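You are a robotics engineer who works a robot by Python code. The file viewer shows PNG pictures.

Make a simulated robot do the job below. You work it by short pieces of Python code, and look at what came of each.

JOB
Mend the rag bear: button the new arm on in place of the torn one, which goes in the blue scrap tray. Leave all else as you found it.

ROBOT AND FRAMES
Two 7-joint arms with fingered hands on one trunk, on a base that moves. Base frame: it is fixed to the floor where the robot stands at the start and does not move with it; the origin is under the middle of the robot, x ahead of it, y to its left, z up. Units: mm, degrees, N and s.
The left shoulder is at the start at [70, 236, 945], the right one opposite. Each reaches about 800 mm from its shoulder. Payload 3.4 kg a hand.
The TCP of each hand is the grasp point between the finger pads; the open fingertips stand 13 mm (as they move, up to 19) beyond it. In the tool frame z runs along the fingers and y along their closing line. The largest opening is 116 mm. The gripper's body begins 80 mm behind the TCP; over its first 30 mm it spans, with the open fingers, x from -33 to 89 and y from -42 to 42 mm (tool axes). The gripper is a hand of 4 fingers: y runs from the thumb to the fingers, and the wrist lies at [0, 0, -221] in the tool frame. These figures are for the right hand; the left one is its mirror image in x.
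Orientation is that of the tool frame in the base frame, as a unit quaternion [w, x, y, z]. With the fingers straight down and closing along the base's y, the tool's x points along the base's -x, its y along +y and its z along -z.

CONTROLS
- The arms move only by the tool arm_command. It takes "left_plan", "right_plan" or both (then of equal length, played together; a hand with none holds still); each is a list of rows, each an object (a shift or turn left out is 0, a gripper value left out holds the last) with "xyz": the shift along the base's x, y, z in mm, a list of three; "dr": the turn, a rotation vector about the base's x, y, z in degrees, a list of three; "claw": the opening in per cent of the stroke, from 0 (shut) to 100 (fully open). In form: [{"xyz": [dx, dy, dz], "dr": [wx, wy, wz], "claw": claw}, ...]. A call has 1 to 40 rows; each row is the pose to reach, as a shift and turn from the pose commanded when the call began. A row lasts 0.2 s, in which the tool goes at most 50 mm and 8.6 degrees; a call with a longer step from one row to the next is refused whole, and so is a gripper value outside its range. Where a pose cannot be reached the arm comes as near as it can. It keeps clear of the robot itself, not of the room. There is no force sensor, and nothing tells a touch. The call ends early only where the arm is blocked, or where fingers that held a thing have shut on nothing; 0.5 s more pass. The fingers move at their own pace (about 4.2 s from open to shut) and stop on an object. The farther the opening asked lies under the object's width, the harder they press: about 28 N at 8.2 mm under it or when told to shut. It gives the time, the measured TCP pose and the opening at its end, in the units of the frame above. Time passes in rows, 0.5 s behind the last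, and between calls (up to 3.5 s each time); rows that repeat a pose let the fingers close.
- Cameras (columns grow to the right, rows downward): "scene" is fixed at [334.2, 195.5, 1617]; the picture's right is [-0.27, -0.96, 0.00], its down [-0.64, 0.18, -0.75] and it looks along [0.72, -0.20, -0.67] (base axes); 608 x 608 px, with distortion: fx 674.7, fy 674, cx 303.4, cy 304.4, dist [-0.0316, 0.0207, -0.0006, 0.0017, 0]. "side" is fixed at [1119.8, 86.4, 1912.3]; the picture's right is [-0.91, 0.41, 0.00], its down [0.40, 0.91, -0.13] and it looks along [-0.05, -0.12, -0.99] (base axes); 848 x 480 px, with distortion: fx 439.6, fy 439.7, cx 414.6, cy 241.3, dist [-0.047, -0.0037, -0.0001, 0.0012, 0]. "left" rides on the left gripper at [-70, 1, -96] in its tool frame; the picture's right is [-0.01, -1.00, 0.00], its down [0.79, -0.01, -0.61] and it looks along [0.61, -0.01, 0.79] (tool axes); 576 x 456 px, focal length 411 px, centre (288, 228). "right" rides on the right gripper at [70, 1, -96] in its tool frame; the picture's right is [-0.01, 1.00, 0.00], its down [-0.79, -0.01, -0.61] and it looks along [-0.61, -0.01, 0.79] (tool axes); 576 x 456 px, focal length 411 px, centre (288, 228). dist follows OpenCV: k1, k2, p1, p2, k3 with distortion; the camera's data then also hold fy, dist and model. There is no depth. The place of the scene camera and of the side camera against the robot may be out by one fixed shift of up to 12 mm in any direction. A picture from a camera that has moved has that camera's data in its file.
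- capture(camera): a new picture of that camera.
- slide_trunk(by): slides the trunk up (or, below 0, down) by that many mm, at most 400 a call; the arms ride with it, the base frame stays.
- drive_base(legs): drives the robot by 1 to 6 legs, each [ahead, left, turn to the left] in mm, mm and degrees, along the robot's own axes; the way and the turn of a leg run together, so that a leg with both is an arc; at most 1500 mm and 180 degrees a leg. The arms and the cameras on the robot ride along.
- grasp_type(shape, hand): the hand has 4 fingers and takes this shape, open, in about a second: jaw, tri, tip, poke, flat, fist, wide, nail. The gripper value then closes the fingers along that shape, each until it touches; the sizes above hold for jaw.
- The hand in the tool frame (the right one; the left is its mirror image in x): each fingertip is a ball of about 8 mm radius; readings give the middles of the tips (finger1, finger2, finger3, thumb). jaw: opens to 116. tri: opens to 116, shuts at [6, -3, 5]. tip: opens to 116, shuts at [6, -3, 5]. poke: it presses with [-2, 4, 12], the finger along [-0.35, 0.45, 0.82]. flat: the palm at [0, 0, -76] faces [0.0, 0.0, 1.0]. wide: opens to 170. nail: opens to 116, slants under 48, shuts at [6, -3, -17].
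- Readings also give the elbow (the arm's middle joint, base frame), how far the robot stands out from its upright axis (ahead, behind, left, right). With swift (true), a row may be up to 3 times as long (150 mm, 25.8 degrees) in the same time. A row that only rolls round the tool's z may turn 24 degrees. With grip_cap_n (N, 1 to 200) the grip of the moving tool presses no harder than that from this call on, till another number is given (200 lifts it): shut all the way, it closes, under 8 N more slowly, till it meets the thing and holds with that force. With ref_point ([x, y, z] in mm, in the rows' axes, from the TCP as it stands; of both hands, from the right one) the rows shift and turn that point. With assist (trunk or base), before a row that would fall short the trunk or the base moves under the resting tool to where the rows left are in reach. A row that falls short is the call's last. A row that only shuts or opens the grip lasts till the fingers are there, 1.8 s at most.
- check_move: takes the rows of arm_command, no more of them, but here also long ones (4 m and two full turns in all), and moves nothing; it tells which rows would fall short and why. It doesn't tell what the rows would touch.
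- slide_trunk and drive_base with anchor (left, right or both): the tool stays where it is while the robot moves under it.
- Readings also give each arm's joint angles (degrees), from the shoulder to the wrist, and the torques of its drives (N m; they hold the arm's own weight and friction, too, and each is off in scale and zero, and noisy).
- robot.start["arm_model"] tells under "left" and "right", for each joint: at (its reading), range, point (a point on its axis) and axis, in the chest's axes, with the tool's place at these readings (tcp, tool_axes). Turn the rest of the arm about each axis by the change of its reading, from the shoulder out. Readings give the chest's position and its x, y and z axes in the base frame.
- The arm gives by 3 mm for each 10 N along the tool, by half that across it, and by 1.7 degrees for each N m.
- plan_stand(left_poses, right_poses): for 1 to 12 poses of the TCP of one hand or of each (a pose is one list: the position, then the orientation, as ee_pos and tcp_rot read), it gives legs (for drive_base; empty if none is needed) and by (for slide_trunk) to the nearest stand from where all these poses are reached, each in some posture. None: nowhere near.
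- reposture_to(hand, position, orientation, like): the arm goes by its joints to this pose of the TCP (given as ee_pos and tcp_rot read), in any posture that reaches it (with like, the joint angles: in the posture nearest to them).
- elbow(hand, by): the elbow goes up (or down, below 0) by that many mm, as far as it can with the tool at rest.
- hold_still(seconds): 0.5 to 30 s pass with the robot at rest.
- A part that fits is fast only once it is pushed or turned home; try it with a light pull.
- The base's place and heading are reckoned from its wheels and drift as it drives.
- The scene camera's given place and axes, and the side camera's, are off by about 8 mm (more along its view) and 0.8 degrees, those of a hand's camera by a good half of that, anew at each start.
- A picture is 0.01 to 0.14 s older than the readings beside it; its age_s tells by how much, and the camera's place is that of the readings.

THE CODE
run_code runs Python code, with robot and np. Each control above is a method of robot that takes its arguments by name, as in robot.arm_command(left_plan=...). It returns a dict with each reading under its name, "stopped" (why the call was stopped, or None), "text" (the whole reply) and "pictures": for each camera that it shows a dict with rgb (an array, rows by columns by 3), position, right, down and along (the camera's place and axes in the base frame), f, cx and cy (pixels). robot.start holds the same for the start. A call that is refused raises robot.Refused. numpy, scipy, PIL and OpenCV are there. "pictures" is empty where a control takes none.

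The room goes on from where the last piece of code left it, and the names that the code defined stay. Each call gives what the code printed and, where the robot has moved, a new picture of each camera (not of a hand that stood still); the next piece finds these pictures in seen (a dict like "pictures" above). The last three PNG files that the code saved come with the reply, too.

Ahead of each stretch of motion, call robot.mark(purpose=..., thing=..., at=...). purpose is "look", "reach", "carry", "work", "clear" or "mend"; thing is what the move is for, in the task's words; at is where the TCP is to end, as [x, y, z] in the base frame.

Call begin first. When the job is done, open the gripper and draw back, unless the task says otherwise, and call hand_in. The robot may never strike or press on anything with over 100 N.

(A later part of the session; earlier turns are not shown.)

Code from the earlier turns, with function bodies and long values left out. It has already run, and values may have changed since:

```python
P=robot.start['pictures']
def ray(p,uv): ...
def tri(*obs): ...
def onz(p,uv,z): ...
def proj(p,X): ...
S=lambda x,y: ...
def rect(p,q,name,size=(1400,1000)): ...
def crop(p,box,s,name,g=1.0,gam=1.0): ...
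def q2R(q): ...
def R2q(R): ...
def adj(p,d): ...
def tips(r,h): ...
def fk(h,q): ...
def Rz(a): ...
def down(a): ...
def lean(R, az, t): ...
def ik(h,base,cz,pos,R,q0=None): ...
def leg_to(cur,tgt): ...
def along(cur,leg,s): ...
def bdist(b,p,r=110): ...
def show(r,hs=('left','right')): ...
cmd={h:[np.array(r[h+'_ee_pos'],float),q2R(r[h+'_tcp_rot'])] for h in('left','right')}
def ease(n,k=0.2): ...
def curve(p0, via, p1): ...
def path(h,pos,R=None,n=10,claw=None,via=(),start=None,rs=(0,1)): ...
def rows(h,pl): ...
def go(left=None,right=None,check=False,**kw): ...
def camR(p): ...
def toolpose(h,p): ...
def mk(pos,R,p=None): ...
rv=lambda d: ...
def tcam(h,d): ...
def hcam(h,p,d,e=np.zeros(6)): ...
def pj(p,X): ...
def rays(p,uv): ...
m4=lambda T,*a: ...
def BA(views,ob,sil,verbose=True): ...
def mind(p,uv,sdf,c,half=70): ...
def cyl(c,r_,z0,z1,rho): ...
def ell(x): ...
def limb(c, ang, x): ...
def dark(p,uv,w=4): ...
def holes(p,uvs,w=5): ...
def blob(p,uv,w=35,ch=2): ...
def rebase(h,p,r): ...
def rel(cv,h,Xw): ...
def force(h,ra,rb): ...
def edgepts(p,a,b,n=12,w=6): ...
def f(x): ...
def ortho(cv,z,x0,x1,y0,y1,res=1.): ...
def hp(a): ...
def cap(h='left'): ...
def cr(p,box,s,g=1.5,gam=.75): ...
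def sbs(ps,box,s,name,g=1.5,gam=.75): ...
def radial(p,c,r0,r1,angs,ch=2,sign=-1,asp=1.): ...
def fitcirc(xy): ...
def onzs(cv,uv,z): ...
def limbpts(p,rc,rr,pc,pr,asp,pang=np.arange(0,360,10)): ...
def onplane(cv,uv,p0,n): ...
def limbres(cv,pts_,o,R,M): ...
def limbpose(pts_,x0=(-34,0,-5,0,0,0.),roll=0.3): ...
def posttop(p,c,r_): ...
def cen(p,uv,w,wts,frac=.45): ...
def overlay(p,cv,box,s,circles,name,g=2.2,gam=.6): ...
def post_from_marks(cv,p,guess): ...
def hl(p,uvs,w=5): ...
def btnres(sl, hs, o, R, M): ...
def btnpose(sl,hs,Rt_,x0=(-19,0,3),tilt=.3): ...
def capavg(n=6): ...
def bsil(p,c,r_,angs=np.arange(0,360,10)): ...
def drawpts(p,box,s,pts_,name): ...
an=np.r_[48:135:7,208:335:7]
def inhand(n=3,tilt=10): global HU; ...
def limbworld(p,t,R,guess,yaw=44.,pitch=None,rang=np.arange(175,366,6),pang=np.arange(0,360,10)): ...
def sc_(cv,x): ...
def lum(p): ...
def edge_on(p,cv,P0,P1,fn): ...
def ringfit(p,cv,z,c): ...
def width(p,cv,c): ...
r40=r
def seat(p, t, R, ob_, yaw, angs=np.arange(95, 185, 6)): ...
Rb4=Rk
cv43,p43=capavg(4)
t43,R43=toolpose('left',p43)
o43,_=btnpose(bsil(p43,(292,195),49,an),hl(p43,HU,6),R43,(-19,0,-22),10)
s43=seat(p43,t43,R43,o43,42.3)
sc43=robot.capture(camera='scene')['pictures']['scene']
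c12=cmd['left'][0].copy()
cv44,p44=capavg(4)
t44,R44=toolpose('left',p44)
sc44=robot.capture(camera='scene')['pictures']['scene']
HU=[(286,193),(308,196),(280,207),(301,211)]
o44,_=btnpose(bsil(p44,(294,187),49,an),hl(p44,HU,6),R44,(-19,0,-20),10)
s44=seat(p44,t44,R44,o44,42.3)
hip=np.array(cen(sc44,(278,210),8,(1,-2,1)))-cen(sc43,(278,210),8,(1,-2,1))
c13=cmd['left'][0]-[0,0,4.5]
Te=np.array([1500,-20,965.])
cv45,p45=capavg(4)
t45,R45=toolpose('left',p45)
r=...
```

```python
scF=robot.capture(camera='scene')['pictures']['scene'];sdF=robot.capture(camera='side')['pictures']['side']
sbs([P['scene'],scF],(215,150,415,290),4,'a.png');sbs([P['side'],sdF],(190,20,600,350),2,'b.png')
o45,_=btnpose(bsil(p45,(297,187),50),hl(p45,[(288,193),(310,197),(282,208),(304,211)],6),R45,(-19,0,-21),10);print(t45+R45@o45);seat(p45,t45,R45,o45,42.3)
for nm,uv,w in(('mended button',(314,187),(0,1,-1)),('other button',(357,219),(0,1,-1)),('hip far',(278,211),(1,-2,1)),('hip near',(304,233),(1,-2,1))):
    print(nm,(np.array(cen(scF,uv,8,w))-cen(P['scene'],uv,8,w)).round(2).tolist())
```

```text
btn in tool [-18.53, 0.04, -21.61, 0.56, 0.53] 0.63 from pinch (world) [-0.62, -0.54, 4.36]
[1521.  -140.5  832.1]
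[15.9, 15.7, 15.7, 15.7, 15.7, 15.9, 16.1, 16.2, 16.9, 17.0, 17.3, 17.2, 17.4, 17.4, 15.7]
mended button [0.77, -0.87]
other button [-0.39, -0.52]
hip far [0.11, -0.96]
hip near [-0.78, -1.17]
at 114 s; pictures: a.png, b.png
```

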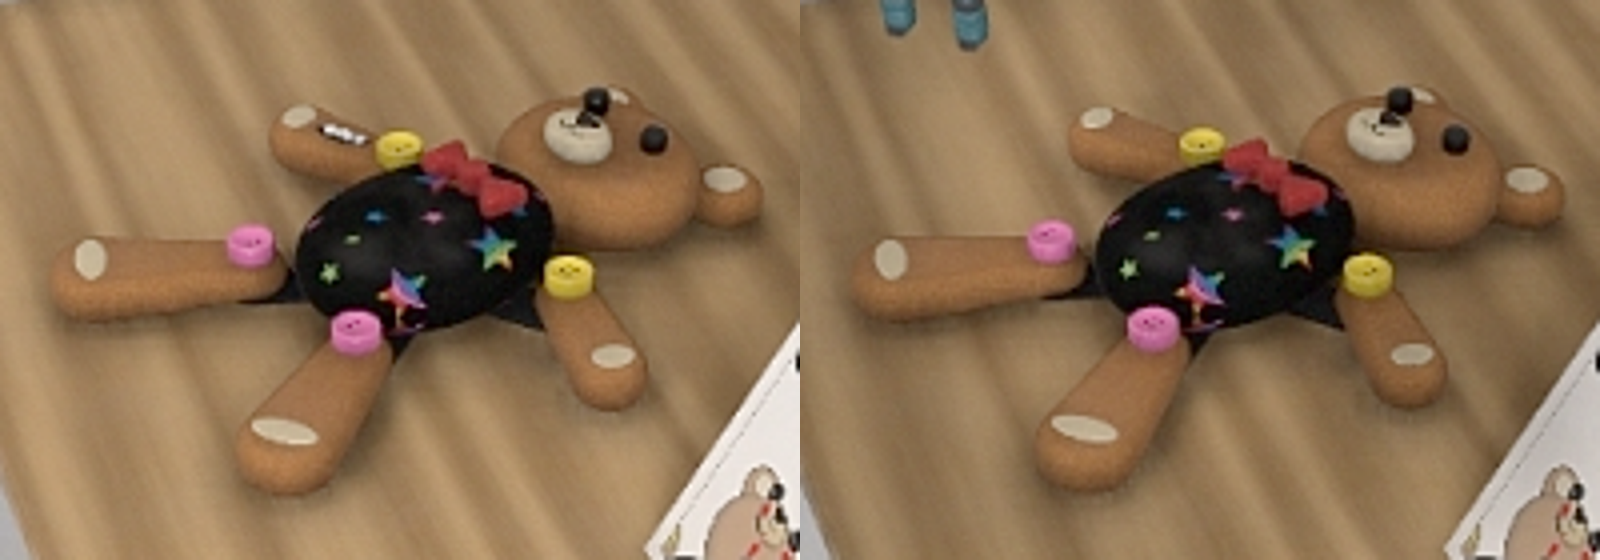

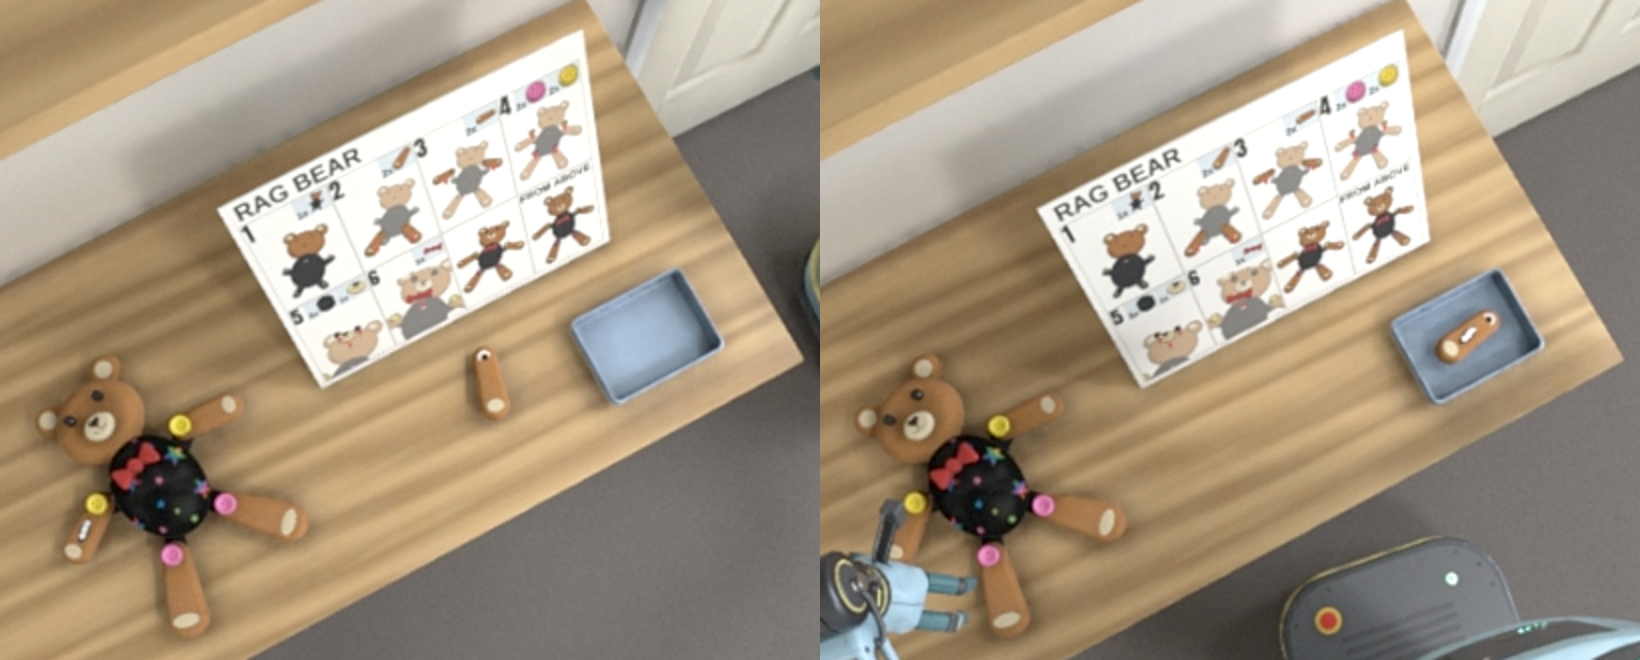

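Request:
hand_in()

```text
Handed in.
```

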